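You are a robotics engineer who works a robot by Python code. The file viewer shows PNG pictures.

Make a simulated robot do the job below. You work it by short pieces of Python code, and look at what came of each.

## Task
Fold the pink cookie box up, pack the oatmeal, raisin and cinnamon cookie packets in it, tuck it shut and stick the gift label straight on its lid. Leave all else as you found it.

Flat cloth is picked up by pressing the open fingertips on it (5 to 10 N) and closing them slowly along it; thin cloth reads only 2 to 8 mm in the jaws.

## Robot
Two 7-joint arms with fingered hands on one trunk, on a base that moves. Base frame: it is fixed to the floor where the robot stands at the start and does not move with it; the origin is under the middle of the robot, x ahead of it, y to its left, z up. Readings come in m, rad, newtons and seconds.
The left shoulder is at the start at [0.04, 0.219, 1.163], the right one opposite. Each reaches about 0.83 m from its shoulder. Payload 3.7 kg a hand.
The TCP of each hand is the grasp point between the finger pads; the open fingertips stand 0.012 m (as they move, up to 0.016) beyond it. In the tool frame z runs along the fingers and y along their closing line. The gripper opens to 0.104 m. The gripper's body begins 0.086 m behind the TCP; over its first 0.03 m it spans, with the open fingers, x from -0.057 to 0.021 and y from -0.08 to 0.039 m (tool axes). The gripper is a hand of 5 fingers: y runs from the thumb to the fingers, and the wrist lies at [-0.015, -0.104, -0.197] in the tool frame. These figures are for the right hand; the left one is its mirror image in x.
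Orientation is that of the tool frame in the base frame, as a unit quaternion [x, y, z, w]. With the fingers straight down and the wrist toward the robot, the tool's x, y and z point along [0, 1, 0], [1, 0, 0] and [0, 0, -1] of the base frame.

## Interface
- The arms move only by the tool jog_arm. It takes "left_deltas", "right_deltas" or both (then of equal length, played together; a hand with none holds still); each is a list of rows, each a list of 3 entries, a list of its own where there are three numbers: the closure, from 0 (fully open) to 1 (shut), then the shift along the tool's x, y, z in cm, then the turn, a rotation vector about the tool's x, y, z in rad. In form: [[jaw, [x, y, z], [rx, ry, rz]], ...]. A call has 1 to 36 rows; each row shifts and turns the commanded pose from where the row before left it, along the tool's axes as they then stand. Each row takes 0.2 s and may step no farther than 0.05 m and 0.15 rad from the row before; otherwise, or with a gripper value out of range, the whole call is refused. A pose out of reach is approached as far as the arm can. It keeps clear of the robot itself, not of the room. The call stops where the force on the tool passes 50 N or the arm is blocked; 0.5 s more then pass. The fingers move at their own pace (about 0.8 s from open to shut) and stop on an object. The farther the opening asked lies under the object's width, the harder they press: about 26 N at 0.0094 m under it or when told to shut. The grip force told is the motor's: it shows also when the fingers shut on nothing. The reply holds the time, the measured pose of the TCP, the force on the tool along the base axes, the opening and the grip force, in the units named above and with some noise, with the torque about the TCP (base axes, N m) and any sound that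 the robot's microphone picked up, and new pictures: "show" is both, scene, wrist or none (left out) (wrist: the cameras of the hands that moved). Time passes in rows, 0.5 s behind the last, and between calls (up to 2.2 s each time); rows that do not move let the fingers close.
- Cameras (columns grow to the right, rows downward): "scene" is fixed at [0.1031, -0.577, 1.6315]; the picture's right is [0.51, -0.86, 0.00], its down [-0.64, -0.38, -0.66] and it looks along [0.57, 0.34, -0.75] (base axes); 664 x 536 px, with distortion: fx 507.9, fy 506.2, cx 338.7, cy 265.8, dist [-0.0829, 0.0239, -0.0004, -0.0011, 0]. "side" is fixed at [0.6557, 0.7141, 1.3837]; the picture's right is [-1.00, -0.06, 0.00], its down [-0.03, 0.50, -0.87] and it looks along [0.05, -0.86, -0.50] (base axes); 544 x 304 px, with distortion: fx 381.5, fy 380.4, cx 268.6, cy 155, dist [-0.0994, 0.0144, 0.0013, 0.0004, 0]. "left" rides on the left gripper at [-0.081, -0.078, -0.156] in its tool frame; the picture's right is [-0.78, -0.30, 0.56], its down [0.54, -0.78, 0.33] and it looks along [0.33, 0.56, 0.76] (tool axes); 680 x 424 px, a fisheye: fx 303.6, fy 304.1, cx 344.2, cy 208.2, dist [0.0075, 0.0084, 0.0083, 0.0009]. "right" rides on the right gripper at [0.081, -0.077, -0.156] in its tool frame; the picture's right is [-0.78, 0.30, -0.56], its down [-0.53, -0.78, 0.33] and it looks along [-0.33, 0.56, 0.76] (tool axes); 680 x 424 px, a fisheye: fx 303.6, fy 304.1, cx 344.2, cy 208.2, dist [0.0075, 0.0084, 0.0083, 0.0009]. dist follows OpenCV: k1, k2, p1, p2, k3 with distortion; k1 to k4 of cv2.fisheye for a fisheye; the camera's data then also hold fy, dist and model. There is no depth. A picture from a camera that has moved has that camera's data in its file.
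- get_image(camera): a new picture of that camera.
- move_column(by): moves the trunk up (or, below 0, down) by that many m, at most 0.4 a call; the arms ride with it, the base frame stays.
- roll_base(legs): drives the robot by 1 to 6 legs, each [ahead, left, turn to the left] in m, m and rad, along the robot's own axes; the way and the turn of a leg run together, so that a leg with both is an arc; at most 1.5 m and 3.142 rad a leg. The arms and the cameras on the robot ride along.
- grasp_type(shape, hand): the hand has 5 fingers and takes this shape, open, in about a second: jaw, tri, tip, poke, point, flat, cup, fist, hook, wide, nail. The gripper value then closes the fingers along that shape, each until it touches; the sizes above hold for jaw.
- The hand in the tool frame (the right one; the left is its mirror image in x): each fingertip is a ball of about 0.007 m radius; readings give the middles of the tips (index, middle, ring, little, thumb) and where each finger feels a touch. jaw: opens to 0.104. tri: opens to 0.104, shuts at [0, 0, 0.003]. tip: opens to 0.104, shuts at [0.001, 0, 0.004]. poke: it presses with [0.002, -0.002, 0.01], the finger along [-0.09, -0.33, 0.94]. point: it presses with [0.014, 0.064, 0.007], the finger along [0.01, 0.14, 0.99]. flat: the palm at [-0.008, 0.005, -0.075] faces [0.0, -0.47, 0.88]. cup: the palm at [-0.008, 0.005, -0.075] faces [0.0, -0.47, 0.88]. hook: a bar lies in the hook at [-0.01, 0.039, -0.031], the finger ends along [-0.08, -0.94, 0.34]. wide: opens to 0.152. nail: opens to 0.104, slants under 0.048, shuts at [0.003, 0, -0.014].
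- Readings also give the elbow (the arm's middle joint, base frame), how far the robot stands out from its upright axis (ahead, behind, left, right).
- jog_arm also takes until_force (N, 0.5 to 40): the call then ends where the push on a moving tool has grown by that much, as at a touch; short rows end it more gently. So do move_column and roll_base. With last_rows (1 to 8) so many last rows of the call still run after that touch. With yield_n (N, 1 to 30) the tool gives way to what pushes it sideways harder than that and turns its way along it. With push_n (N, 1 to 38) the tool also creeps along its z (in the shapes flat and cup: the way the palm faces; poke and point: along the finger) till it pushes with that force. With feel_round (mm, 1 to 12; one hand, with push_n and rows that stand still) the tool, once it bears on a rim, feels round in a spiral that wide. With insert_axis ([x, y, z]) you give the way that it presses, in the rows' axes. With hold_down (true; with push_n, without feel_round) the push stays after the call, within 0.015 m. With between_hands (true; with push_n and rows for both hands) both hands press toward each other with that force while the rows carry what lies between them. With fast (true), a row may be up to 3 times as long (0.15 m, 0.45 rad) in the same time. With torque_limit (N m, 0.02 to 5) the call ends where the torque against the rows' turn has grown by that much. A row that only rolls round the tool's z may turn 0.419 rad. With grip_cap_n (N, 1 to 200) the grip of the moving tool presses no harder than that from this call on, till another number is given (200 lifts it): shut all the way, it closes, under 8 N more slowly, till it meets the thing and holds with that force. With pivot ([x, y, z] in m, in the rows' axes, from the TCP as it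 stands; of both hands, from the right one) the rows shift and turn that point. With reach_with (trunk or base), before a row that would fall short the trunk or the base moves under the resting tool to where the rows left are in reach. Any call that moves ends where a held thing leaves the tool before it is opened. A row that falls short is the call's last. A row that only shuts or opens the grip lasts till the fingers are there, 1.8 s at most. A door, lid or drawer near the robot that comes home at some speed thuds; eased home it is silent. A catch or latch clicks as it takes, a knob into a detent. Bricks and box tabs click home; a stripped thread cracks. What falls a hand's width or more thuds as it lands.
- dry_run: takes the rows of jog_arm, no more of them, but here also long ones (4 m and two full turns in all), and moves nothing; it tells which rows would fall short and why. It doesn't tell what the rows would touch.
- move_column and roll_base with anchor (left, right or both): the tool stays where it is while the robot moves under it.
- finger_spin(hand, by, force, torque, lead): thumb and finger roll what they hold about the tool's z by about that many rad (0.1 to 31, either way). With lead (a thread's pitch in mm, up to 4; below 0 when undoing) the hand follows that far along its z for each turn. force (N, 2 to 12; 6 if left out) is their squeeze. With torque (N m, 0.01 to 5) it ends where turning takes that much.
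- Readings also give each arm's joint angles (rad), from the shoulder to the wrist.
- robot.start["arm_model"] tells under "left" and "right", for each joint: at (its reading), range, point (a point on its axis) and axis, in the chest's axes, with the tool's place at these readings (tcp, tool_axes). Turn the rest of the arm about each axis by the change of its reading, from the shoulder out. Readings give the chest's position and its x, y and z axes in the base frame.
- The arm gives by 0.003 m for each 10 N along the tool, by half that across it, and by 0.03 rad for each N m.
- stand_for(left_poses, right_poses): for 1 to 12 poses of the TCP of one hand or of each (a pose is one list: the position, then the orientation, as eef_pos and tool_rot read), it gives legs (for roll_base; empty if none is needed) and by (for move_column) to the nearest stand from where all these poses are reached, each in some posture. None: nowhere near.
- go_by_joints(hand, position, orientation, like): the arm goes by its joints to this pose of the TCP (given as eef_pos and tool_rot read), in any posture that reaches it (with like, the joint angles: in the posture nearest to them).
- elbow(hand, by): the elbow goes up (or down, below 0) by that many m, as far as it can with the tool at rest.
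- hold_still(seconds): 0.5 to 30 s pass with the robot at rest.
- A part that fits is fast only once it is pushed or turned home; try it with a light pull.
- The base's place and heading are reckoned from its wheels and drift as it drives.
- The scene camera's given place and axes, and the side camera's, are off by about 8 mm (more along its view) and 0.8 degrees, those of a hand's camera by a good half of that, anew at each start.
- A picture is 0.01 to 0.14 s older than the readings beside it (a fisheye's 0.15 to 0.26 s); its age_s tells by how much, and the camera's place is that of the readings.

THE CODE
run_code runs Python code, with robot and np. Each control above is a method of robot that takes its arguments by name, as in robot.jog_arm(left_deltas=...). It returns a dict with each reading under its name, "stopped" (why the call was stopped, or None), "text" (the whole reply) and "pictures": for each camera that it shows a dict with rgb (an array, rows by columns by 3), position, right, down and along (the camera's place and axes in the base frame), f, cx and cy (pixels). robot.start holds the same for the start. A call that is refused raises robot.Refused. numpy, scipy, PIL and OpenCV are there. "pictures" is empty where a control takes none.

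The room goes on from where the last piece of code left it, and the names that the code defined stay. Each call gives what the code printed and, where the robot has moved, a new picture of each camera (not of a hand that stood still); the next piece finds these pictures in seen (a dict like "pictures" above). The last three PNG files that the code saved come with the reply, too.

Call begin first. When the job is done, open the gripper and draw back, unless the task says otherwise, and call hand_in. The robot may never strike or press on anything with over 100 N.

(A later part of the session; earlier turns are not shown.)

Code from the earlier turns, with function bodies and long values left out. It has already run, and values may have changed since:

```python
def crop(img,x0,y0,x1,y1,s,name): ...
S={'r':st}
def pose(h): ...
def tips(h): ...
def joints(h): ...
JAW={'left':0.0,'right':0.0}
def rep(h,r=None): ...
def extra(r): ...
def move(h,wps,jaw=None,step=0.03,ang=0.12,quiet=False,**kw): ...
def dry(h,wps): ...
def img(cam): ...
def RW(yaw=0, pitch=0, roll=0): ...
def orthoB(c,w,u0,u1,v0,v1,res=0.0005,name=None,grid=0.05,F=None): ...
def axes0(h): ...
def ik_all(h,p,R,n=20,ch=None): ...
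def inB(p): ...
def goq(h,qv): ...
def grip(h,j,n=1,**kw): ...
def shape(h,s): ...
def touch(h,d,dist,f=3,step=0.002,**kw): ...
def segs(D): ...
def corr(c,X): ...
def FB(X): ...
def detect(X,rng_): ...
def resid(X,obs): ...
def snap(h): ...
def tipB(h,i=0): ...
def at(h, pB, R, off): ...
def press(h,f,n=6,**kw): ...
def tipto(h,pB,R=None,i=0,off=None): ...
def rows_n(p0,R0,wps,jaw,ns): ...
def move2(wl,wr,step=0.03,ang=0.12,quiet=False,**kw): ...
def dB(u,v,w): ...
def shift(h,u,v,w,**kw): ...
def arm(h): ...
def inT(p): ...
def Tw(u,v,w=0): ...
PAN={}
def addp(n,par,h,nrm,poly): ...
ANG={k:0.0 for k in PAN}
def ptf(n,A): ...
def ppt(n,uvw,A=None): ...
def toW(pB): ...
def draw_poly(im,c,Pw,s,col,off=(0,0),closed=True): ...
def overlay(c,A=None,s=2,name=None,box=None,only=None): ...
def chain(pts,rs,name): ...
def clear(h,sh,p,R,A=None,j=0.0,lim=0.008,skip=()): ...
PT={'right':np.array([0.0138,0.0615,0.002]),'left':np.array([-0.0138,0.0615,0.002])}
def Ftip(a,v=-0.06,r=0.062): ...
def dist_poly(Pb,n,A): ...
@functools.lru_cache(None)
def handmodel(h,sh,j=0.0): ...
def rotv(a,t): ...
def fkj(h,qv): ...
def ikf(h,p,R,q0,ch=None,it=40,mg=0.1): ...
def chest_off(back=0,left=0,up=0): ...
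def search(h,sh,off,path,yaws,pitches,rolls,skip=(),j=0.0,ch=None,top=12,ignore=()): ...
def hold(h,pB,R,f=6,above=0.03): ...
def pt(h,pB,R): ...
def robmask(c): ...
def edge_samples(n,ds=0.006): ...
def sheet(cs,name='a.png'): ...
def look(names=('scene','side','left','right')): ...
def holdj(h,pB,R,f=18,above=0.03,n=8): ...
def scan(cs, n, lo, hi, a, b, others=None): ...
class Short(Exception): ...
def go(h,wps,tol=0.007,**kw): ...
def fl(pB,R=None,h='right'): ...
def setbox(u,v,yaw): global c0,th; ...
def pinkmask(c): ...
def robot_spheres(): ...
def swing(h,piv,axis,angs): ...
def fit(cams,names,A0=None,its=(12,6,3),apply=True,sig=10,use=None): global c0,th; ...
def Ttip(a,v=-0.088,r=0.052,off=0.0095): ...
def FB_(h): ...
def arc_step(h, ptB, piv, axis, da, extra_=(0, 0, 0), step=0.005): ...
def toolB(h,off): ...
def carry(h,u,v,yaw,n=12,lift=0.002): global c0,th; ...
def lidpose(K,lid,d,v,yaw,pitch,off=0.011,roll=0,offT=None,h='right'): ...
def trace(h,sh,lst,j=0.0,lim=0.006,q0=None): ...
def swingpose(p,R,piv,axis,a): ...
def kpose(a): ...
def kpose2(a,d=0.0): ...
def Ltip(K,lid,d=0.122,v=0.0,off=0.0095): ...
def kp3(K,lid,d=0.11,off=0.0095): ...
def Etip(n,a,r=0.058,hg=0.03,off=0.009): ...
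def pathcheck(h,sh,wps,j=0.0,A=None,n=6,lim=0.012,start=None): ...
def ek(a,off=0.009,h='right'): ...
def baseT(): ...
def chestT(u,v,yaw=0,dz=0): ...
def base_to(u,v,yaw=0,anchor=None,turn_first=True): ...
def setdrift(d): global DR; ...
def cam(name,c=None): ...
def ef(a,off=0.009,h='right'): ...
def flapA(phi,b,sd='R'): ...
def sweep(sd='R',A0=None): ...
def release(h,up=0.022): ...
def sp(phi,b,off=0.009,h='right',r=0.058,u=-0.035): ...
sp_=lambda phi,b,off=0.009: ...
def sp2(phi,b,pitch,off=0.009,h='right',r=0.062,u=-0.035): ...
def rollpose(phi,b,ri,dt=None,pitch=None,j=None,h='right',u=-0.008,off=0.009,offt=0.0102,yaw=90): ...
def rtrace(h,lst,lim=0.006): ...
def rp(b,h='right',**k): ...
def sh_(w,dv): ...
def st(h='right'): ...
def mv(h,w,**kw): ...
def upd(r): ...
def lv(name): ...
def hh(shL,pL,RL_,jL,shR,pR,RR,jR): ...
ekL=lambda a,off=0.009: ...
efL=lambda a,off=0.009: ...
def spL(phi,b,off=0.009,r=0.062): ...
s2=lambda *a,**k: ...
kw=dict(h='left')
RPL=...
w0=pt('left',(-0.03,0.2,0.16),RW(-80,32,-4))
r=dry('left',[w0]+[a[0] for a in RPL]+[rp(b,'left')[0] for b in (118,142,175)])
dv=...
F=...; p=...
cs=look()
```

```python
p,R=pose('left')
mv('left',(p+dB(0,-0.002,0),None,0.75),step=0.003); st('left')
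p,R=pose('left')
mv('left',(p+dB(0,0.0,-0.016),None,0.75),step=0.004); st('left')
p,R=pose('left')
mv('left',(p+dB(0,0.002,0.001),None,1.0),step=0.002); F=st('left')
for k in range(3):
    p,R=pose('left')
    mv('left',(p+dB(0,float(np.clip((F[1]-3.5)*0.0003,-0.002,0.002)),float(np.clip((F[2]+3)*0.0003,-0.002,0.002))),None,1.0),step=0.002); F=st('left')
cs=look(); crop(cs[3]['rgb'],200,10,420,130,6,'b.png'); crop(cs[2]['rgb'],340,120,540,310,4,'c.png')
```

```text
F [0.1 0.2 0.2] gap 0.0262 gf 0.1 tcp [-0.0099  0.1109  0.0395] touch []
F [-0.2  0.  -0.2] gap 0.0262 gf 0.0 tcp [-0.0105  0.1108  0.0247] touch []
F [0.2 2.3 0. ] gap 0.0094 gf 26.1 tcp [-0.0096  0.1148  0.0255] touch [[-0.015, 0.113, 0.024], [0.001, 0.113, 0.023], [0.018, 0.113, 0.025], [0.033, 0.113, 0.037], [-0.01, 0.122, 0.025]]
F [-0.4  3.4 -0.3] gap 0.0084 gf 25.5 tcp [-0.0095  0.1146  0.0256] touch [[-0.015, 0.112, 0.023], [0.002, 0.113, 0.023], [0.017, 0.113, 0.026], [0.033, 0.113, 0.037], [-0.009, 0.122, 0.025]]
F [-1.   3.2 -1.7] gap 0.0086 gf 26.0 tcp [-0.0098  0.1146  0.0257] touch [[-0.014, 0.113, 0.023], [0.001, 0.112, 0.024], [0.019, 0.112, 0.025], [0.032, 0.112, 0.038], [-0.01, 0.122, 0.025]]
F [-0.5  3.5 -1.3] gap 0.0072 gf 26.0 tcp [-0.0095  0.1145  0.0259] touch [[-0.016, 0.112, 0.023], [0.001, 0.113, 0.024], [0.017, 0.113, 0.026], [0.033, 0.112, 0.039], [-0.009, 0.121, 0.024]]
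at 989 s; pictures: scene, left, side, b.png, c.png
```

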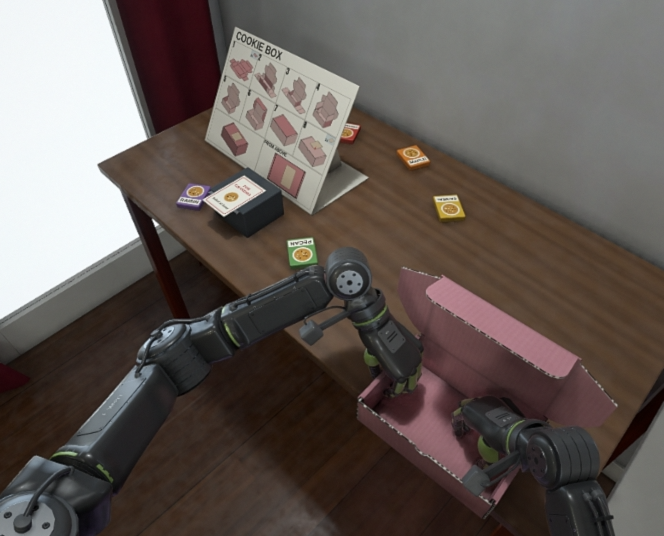

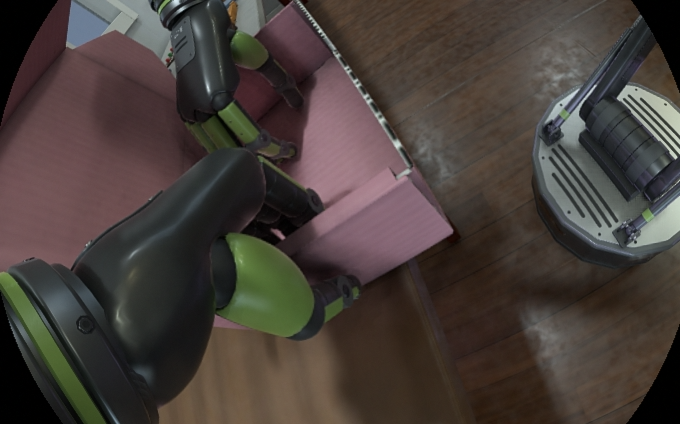

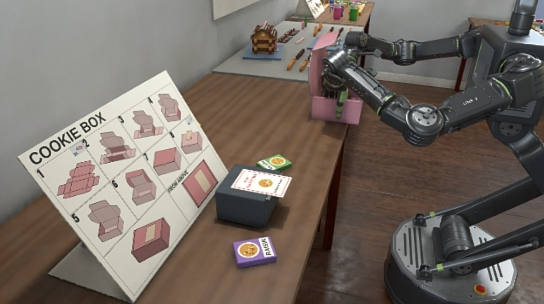

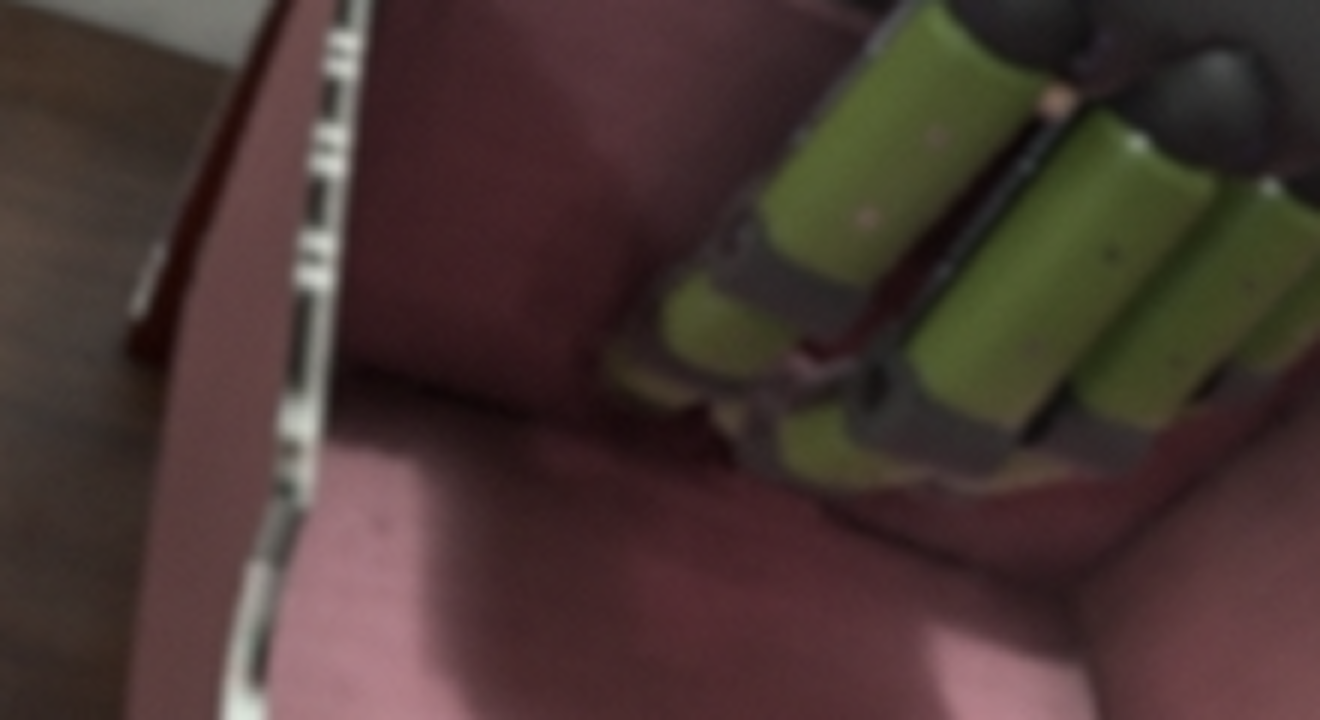

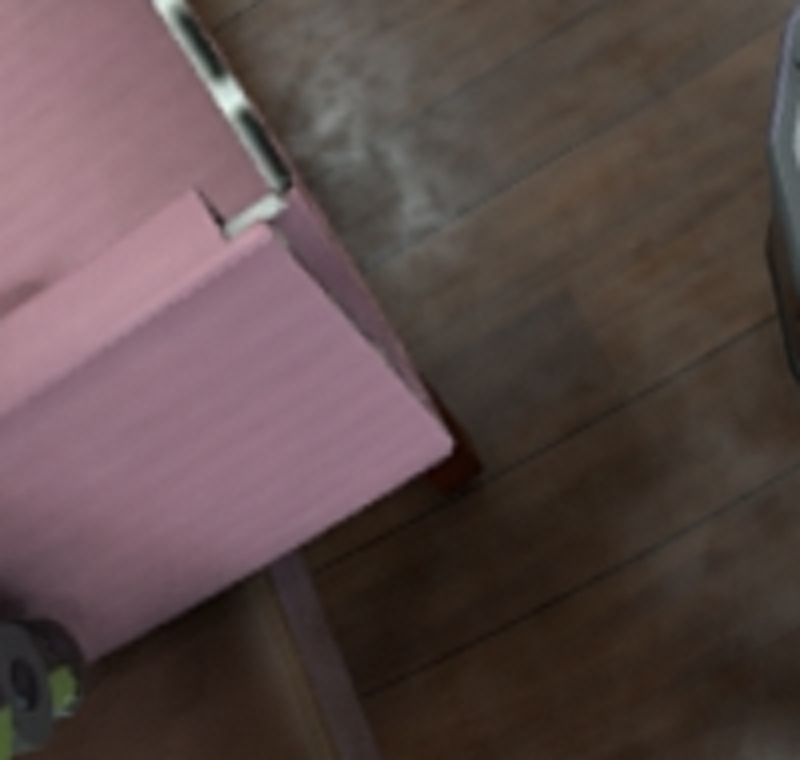

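```python
import inspect
ANG.update(flapA(90,180,'L'))
cs=look()
st('left');st('right')
print(ANG)
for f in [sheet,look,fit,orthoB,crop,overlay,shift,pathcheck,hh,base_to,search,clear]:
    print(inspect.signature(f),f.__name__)
sheet(cs)
```

```text
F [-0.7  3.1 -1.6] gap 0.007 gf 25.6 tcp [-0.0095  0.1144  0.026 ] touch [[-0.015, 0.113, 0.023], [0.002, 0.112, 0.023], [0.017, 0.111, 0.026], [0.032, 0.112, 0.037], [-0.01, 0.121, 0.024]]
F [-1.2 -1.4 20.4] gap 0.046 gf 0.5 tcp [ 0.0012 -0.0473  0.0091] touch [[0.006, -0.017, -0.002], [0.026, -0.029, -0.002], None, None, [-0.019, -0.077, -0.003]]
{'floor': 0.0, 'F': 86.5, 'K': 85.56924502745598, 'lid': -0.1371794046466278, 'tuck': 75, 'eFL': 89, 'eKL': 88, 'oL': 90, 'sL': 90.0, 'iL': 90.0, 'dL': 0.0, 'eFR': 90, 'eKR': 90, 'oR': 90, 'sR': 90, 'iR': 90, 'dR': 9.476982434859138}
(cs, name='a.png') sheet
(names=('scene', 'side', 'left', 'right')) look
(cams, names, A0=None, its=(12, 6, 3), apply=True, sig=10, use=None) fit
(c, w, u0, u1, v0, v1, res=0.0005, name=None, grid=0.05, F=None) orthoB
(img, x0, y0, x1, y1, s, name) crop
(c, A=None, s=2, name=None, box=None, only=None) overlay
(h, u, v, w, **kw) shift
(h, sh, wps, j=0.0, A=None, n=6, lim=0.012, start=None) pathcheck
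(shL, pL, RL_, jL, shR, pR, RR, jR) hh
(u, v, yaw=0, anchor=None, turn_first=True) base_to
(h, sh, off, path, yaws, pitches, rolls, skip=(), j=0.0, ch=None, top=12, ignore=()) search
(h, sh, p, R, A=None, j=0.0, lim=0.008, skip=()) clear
at 991 s; pictures: scene, side, a.png
```

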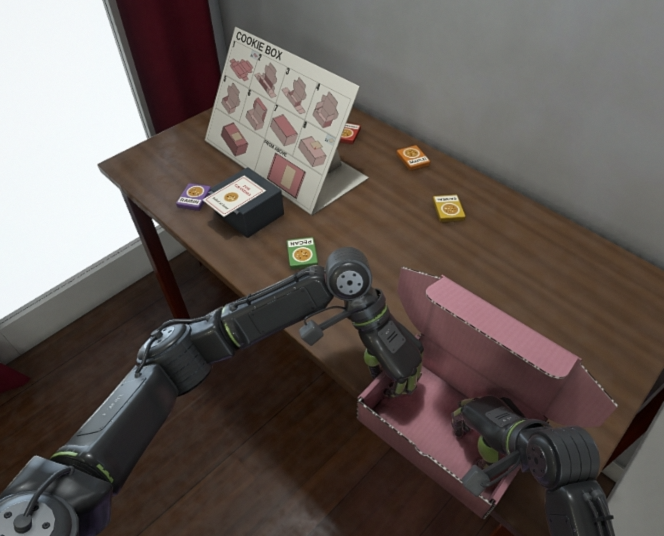

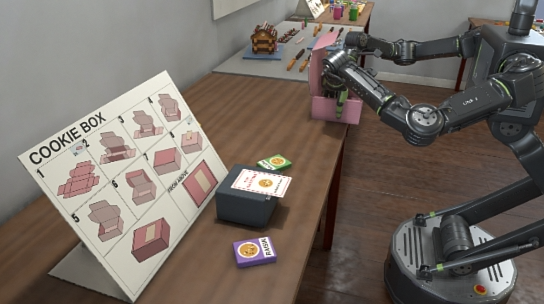

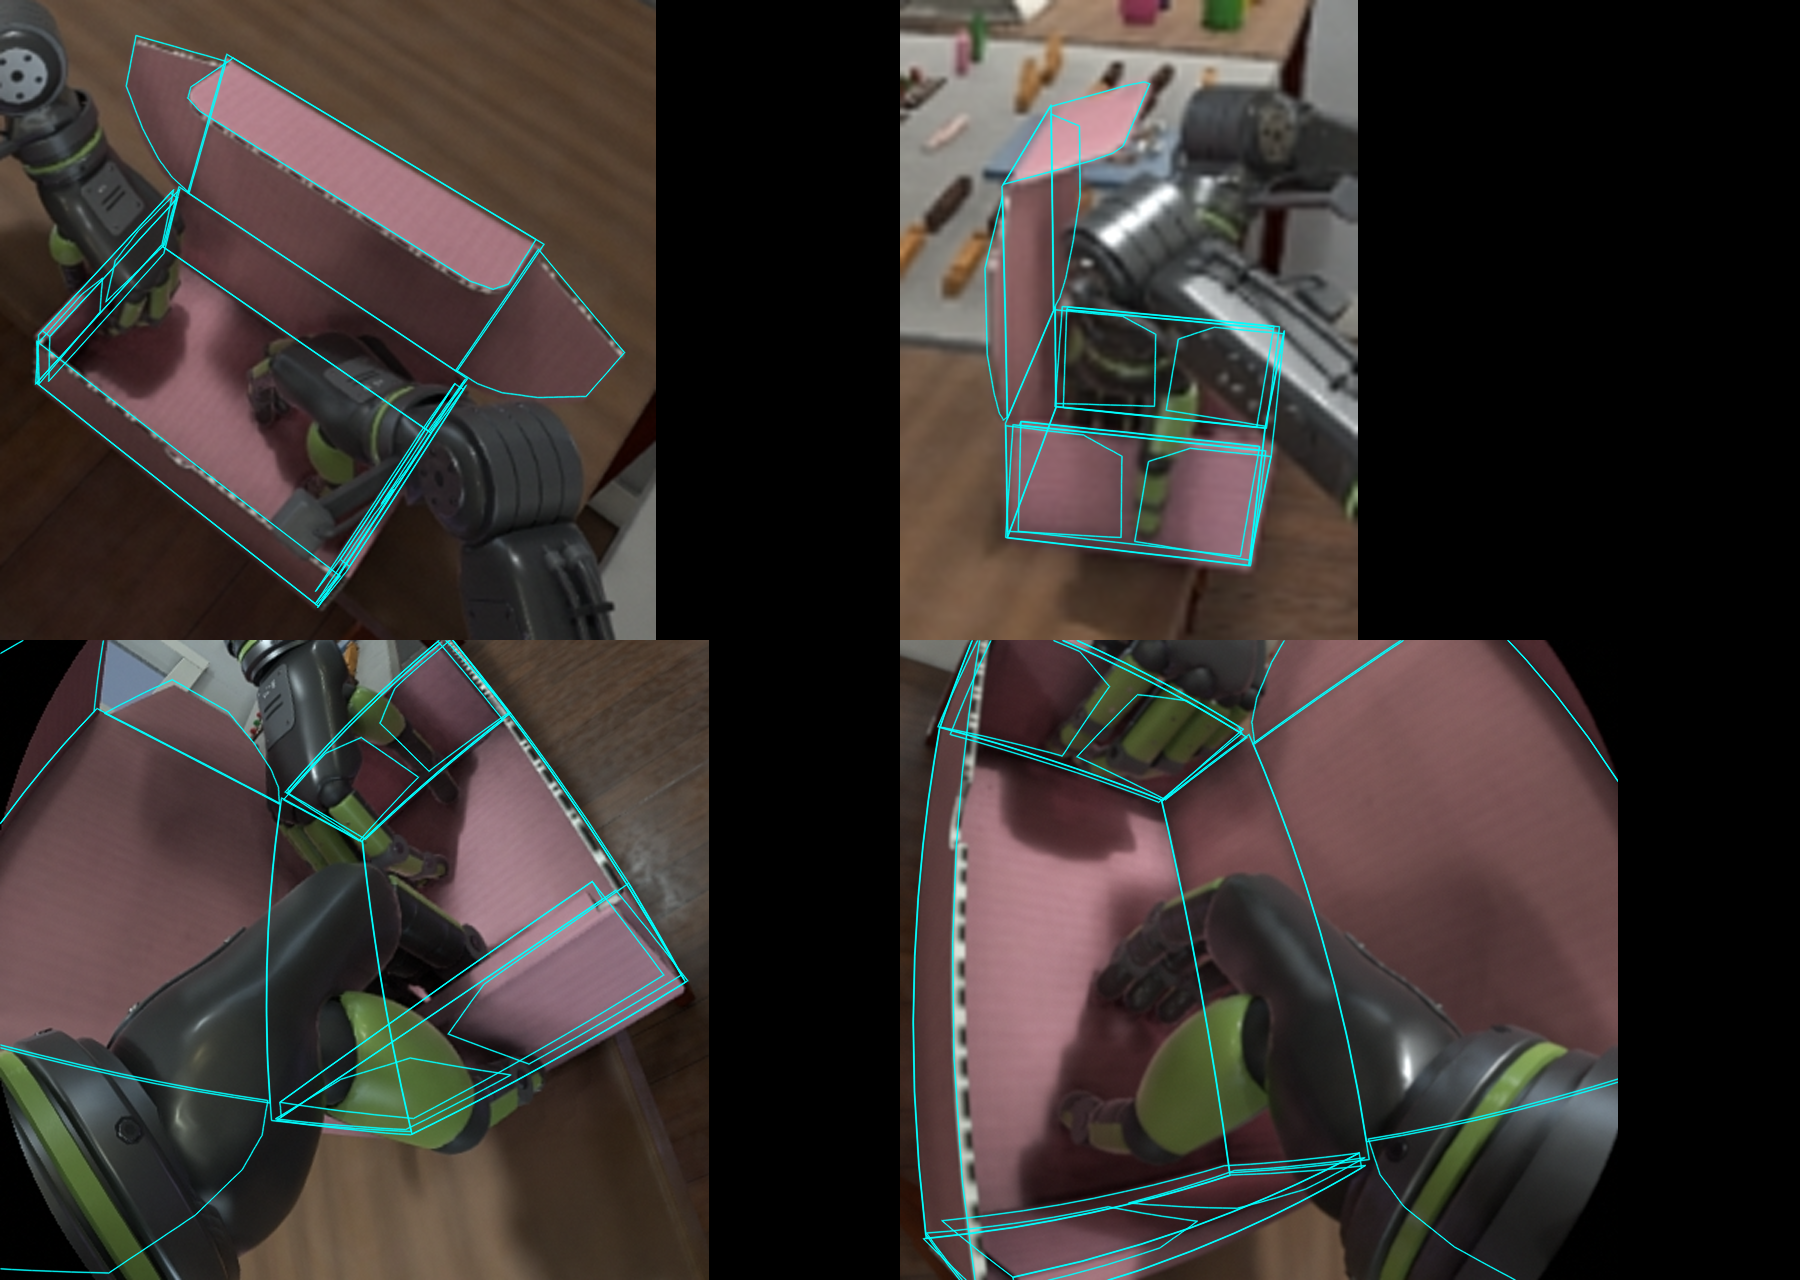

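```python
r=upd(robot.jog_arm(left_deltas=[[1.0,[0,0,0],[0,0,0]]]*12,push_n=22))
st('left');st('right'); print(r['text'][:600])
```

```text
!! heard: click, click
F [-2.9  6.9 22.2] gap 0.0088 gf 26.2 tcp [-0.01    0.1138  0.0207] touch [[-0.016, 0.112, 0.019], [0.001, 0.112, 0.019], [0.017, 0.112, 0.021], [0.033, 0.112, 0.034], [-0.011, 0.121, 0.02]]
F [ 1.4 -2.1 19.7] gap 0.0466 gf 0.9 tcp [ 0.0001 -0.0485  0.009 ] touch [[0.006, -0.018, -0.002], None, None, None, [-0.019, -0.077, -0.003]]
clock: 993.5
left_eef_pos: [0.4901, -0.4323, 0.8637]
left_tool_rot: [0.995, -0.095, 0.004, -0.005]
left_contact_force: [-1.1, 7.9, 21.3]
left_mean force: [-1.25, 6.6, 17.36]
left_moment: [0.08, -0.08, -0.09]
left_finger_gap: 0.0088
left_gripper_force: 25.7
left_shape: jaw
left_fingertips: [[-0.0059, 0.0067, 0.0015], [0.0111, 0.0067, 0.0016], [0.027, 0.0077, -0.0013], [0.0417, 0.0059, -0.0131], [-0.0002, -0.0116, 0.0014]]
left_touch: [[-0.0057, 0.0024, 0.0023], [0.0114, 0.0023, 0.0012], [0.0277, 0.0023, -0.0014], [0.042, 0.0016, -0.0125], [-0.0004, -0.0079, 0.0009]]
left_joint angles: [1.134, 0
at 995 s; pictures: scene, side
```

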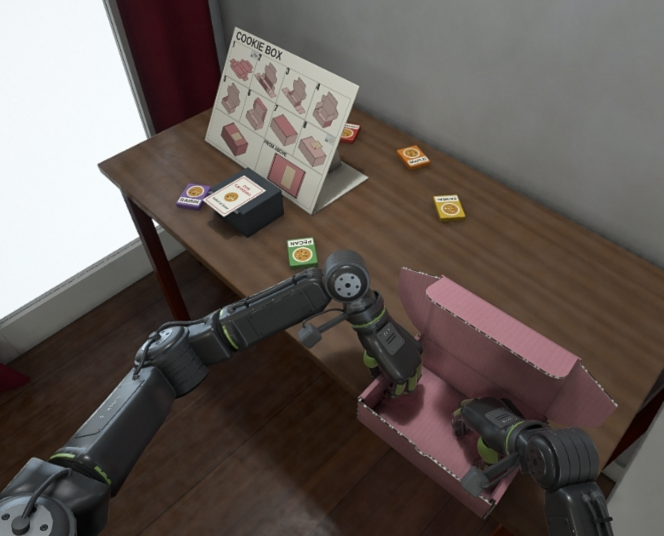

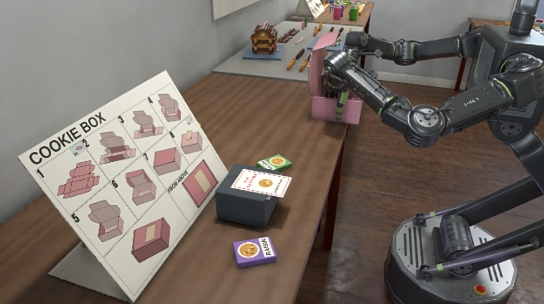

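```python
shift('left',0,0,0.006,quiet=True,step=0.003); st('left')
print(PAN['dL']); print(PAN['tuck']); print(PAN['lid']); print(PAN['K']); print(PT)
```

```text
!! heard: click, click
F [-0.9  4.4 14.3] gap 0.0085 gf 25.9 tcp [-0.01    0.114   0.0211] touch [[-0.016, 0.112, 0.018], [0.001, 0.112, 0.018], [0.018, 0.112, 0.021], [0.032, 0.112, 0.034], [-0.01, 0.12, 0.02]]
('lid', array([0.   , 0.109, 0.   ]), array([0., 1., 0.]), array([[0.156, 0.109, 0.   ],
       [0.16 , 0.125, 0.   ],
       [0.17 , 0.14 , 0.   ],
       [0.19 , 0.158, 0.   ],
       [0.221, 0.178, 0.   ],
       [0.273, 0.178, 0.   ],
       [0.297, 0.109, 0.   ]]))
('lid', array([0.303, 0.   , 0.   ]), array([1., 0., 0.]), array([[ 0.303, -0.105,  0.   ],
       [ 0.358, -0.105,  0.   ],
       [ 0.37 , -0.1  ,  0.   ],
       [ 0.375, -0.088,  0.   ],
       [ 0.375,  0.088,  0.   ],
       [ 0.37 ,  0.1  ,  0.   ],
       [ 0.358,  0.105,  0.   ],
       [ 0.303,  0.105,  0.   ]]))
('K', array([0.155, 0.   , 0.   ]), array([1., 0., 0.]), array([[ 0.155, -0.11 ,  0.   ],
       [ 0.303, -0.11 ,  0.   ],
       [ 0.303,  0.11 ,  0.   ],
       [ 0.155,  0.11 ,  0.   ]]))
('floor', array([0.077, 0.   , 0.   ]), array([1., 0., 0.]), array([[ 0.077, -0.118,  0.   ],
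       [ 0.155, -0.118,  0.   ],
       [ 0.155,  0.118,  0.   ],
       [ 0.077,  0.118,  0.   ]]))
{'right': array([0.0138, 0.0615, 0.002 ]), 'left': array([-0.0138,  0.0615,  0.002 ])}
at 996 s; pictures: scene, side
```

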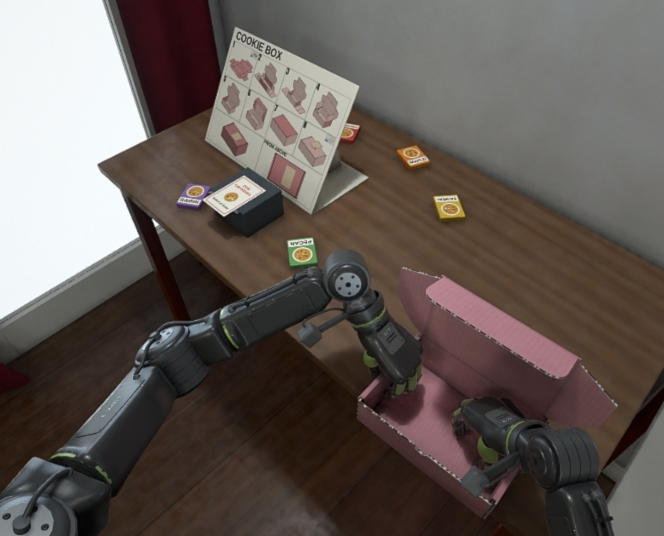

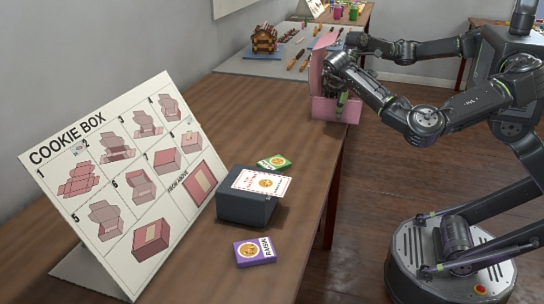

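```python
print(S['r']['text'])
r=upd(robot.hold_still(seconds=1.0)); st('left'); st('right')
```

```text
clock: 995.9
left_eef_pos: [0.4901, -0.4321, 0.8641]
left_tool_rot: [0.995, -0.095, 0.003, -0.005]
left_contact_force: [0.4, 5.3, 13.7]
left_mean force: [-0.09, 4.48, 14.28]
left_moment: [0.04, -0.04, -0.13]
left_finger_gap: 0.0085
left_gripper_force: 25.9
left_shape: jaw
left_fingertips: [[-0.0059, 0.0067, 0.0015], [0.0111, 0.0067, 0.0016], [0.0284, 0.0062, -0.0006], [0.0417, 0.0059, -0.0131], [-0.0002, -0.0116, 0.0014]]
left_touch: [[-0.0064, 0.0024, 0.0027], [0.0106, 0.0017, 0.0028], [0.0282, 0.0021, 0.0004], [0.0418, 0.0017, -0.0127], [-0.0002, -0.0063, 0.001]]
left_joint angles: [1.136, 0.525, -0.82, 1.335, 1.564, -1.562, -0.892]
left_elbow: [0.3137, -0.1565, 0.9675]
right_eef_pos: [0.47, -0.5936, 0.8545]
right_tool_rot: [0.332, 0.943, 0.007, -0.005]
right_contact_force: [-0.4, -2.6, 20.9]
right_mean force: [-0.63, -1.77, 20.73]
right_still pressing with: 20
right_moment: [-0.19, 0.22, 0.01]
right_finger_gap: 0.0466
right_gripper_force: 0.7
right_shape: jaw
right_fingertips: [[0.005, 0.0282, 0.0035], [-0.0105, 0.0306, 0.0032], [-0.0276, 0.031, -0.0002], [-0.0428, 0.0335, -0.0137], [-0.0003, -0.0325, 0.0016]]
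right_touch: [[0.0092, 0.0298, 0.0125], [-0.0132, 0.0281, 0.0122], -, -, [0.003, -0.0354, 0.0111]]
right_joint angles: [1.171, 0.429, -1.012, 1.464, 1.312, -1.253, -0.232]
right_elbow: [0.1853, -0.8466, 0.9655]
trunk travel left (down, up): [-0.31, 0.162]
robot x, y, heading: [-0.0544, -0.4507, -0.206]
stands out: [0.614, 0.396, 0.445, 0.414]
chest position: [-0.0567, -0.4498, 1.0714]
chest axes: [[0.9783, -0.207, 0.0015], [0.207, 0.9783, -0.0005], [-0.0013, 0.0008, 1.0]]
F [-1.4  4.7 14. ] gap 0.0085 gf 26.0 tcp [-0.0101  0.1141  0.0211] touch [[-0.016, 0.112, 0.019], [0.001, 0.112, 0.019], [0.017, 0.112, 0.022], [0.032, 0.111, 0.034], [-0.01, 0.122, 0.02]]
F [ 0.1 -2.3 20.9] gap 0.0466 gf 0.5 tcp [ 0.0004 -0.0484  0.009 ] touch [[0.006, -0.017, -0.003], [0.025, -0.03, -0.002], None, None, [-0.018, -0.078, -0.002]]
at 998 s; pictures: scene, side
```

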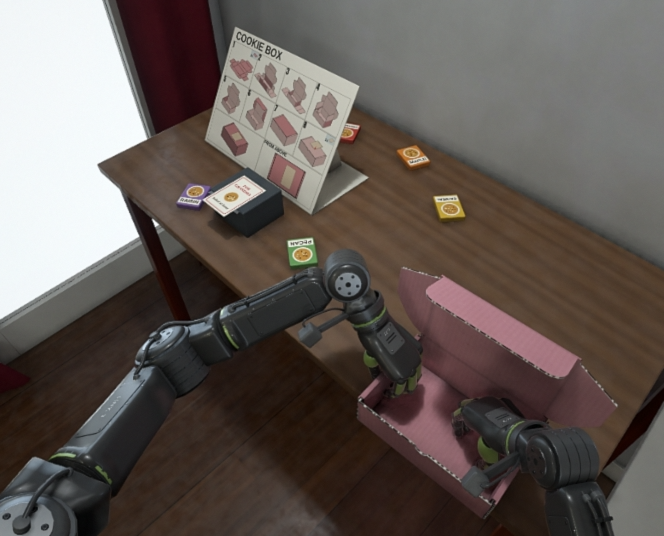

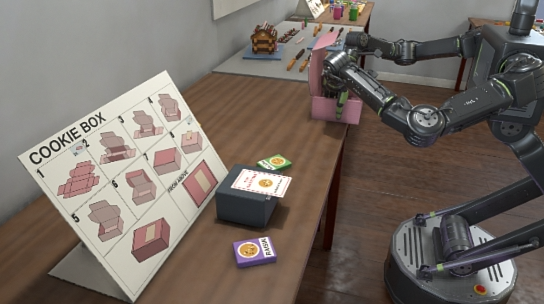

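```python
for k in range(3):
    shift('left',0,0,0.002,quiet=True,step=0.002); F=st('left')
    if F[2]<2: break
```

```text
F [-1.9  5.1 10.9] gap 0.0084 gf 26.0 tcp [-0.0099  0.114   0.0212] touch [[-0.016, 0.112, 0.019], [0.0, 0.112, 0.019], [0.019, 0.112, 0.022], [0.033, 0.111, 0.034], [-0.01, 0.122, 0.02]]
F [-1.9  4.5  7.9] gap 0.0084 gf 25.3 tcp [-0.0095  0.1135  0.0228] touch [[-0.016, 0.112, 0.021], [0.001, 0.111, 0.022], [0.018, 0.112, 0.024], [0.032, 0.112, 0.035], [-0.01, 0.121, 0.022]]
F [-2.4  4.3  4.6] gap 0.0085 gf 26.6 tcp [-0.0094  0.1135  0.0231] touch [[-0.016, 0.112, 0.021], [0.002, 0.112, 0.021], [0.019, 0.111, 0.024], [0.033, 0.111, 0.036], [-0.009, 0.121, 0.023]]
at 1001 s; pictures: scene, side
```

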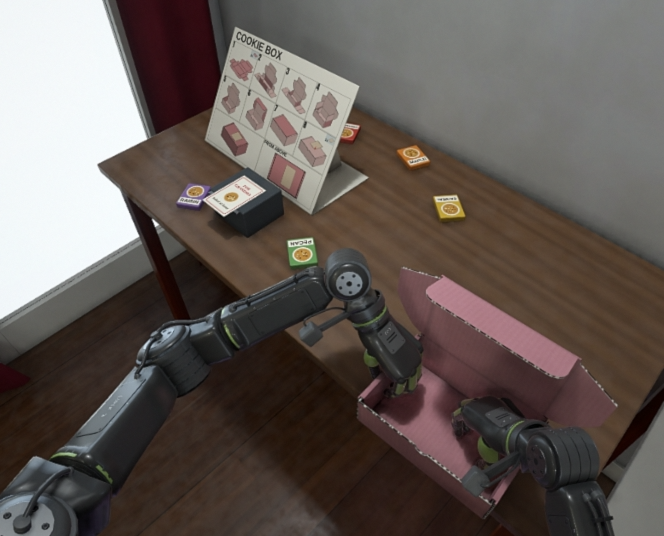

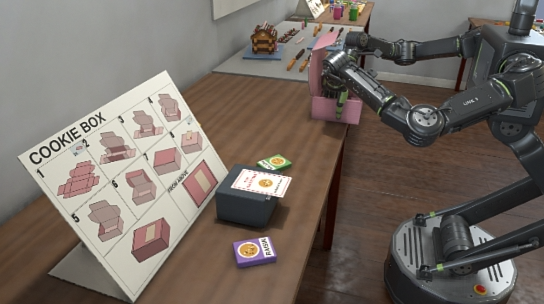

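```python
grip('left',0.8,2); st('left'); grip('left',0.6,1); st('left')
R=pose('left')[1]
pathcheck('left','jaw',[(pose('left')[0]+dB(-0.01,0,0.09),None)],j=0.6)
go('left',[(pose('left')[0]+dB(-0.01,0,0.09),None)],tol=0.012,step=0.015); st('left')
cs=look(); sheet(cs)
crop(cs[3]['rgb'],0,0,340,212,4,'b.png')
crop(cs[2]['rgb'],200,100,600,380,3,'c.png')
```

```text
!! heard: click, click, click, click
F [ 0.2 -0.1 -0.2] gap 0.022 gf 0.1 tcp [-0.0098  0.1153  0.0229] touch []
F [-0.5  0.2 -0. ] gap 0.0395 gf 0.0 tcp [-0.0098  0.1152  0.0229] touch []
 seg 0 {'iL': ('l2', 6), 'sL': ('l2', 7)} ik 0.0003 [ 1.3   0.51 -0.78  1.33  1.64 -1.71 -0.78]
F [-0.5  0.1  0.1] gap 0.0395 gf 0.2 tcp [-0.0193  0.1128  0.1094] touch []
at 1009 s; pictures: scene, left, side, a.png, b.png, c.png
```

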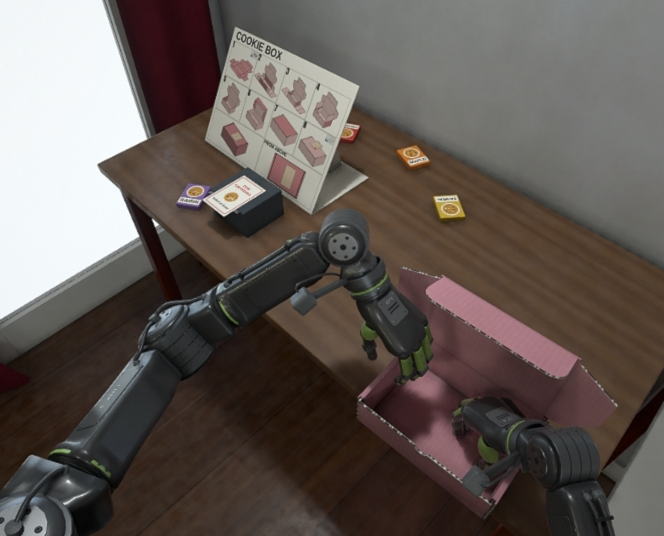

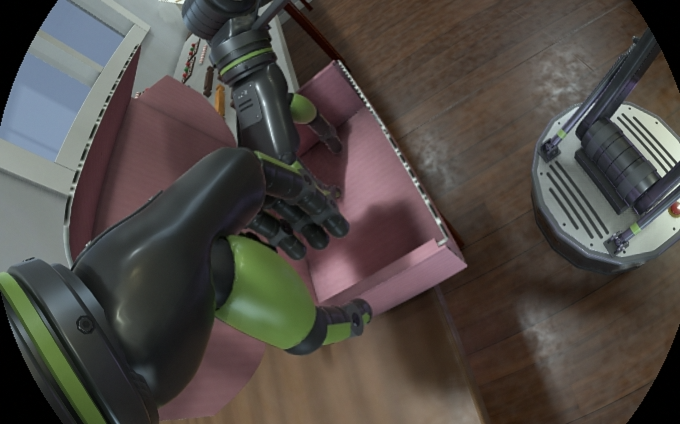

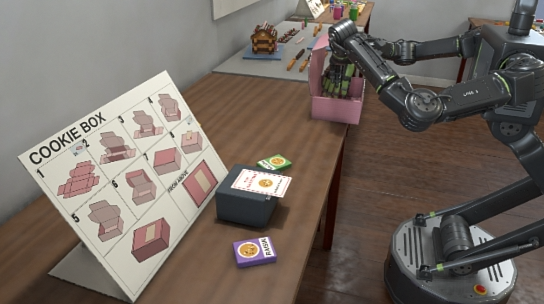

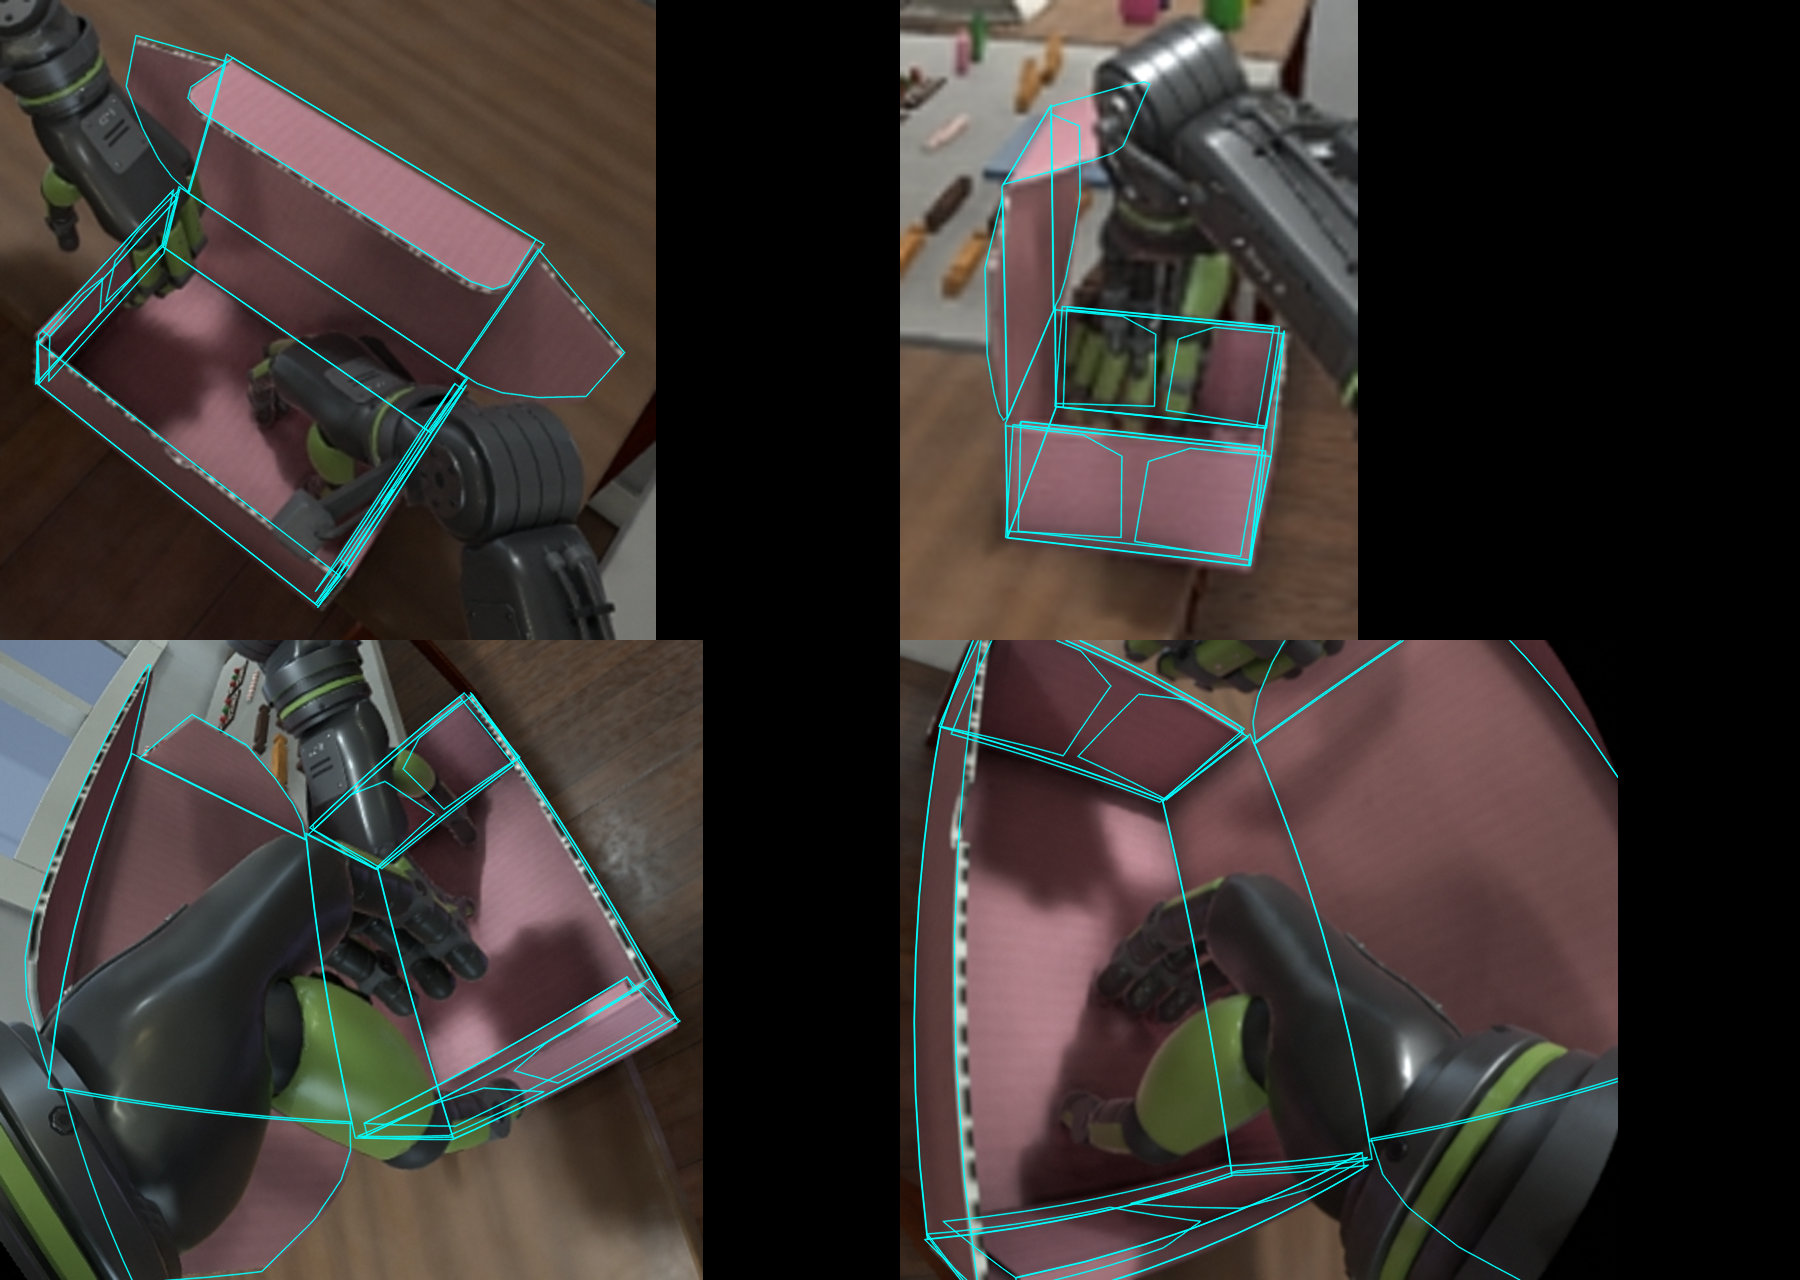

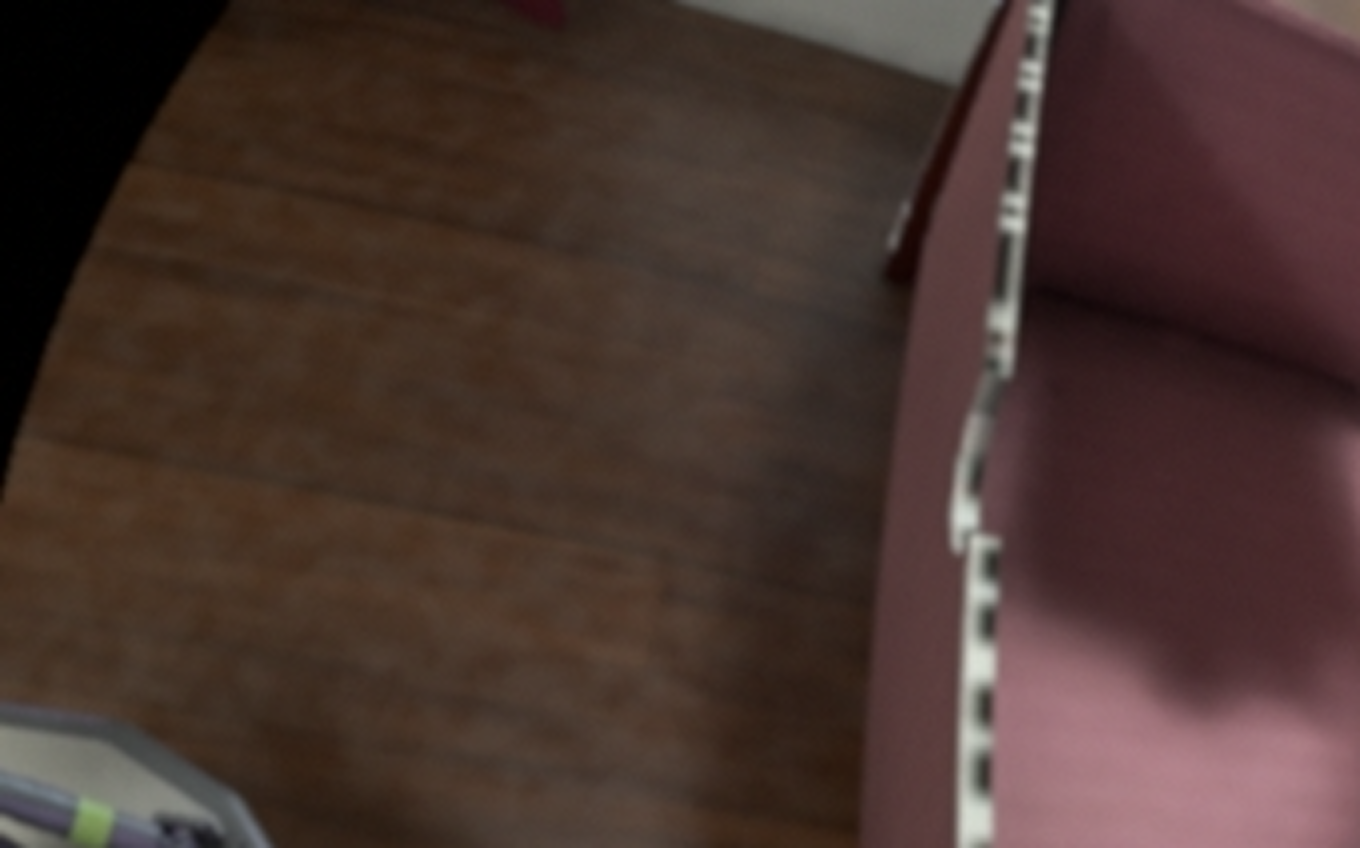

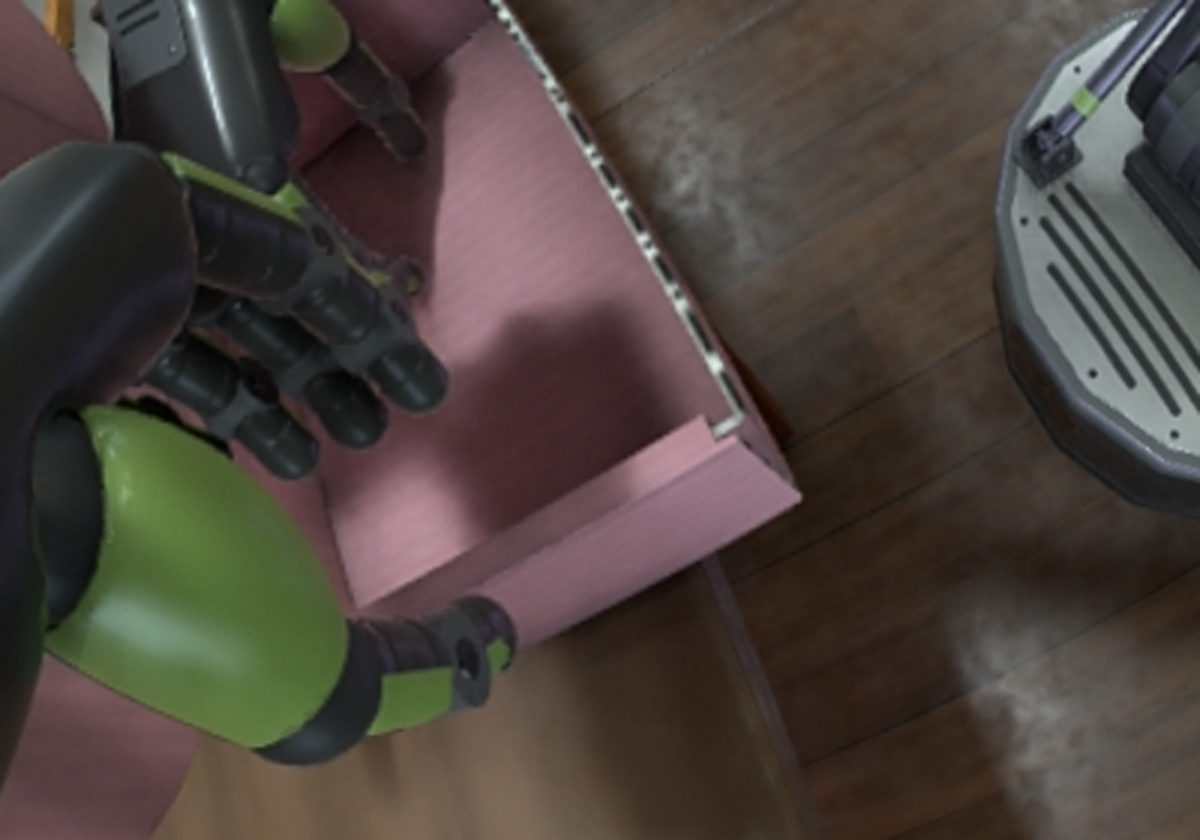

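```python
R=RW(-90,0,0)
print(tips('left'))
p=at('left',(-0.008,0.1165,0.10),R,(0,0.028,0.01))
pathcheck('left','jaw',[(p,R)],j=0.6)
go('left',[(p,R)]); print([tipB('left',i).round(4) for i in range(5)])
touch('left',[0,0,-1],0.03,3,quiet=True); st('left')
for f in (10,18):
    r=upd(robot.jog_arm(left_deltas=[[0.6,[0,0,0],[0,0,0]]]*8,push_n=f,hold_down=True)); st('left')
```

```text
[[ 0.4704 -0.4574  0.9477]
 [ 0.4864 -0.461   0.9479]
 [ 0.5025 -0.4643  0.9514]
 [ 0.5162 -0.4687  0.9633]
 [ 0.4854 -0.4046  0.9497]]
 seg 0 {} ik 0.0002 [ 1.29  0.54 -0.75  1.27  1.64 -1.72 -0.86]
[array([-0.0144,  0.1163,  0.1075]), array([0.0021, 0.1159, 0.1077]), array([0.0185, 0.1159, 0.1113]), array([0.0327, 0.1145, 0.1233]), array([-0.01  ,  0.1712,  0.1085])]
  !! stopped in row 13 (left hand): the force on the tool changed by as much as was asked; the commanded pose now lies on the row's line, as far along as the tool got
F [0.1 0.3 0.5] gap 0.0408 gf 0.1 tcp [-0.0089  0.1435  0.0906] touch []
F [ 1.6 -0.  10.7] gap 0.0412 gf 0.0 tcp [-0.0073  0.1414  0.0892] touch [[-0.017, 0.112, 0.078], None, None, None, None]
F [ 1.9  0.7 17.5] gap 0.0417 gf 0.1 tcp [-0.0083  0.1416  0.0871] touch [[-0.018, 0.112, 0.076], [-0.001, 0.115, 0.076], None, None, None]
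at 1018 s; pictures: scene, left, side
```

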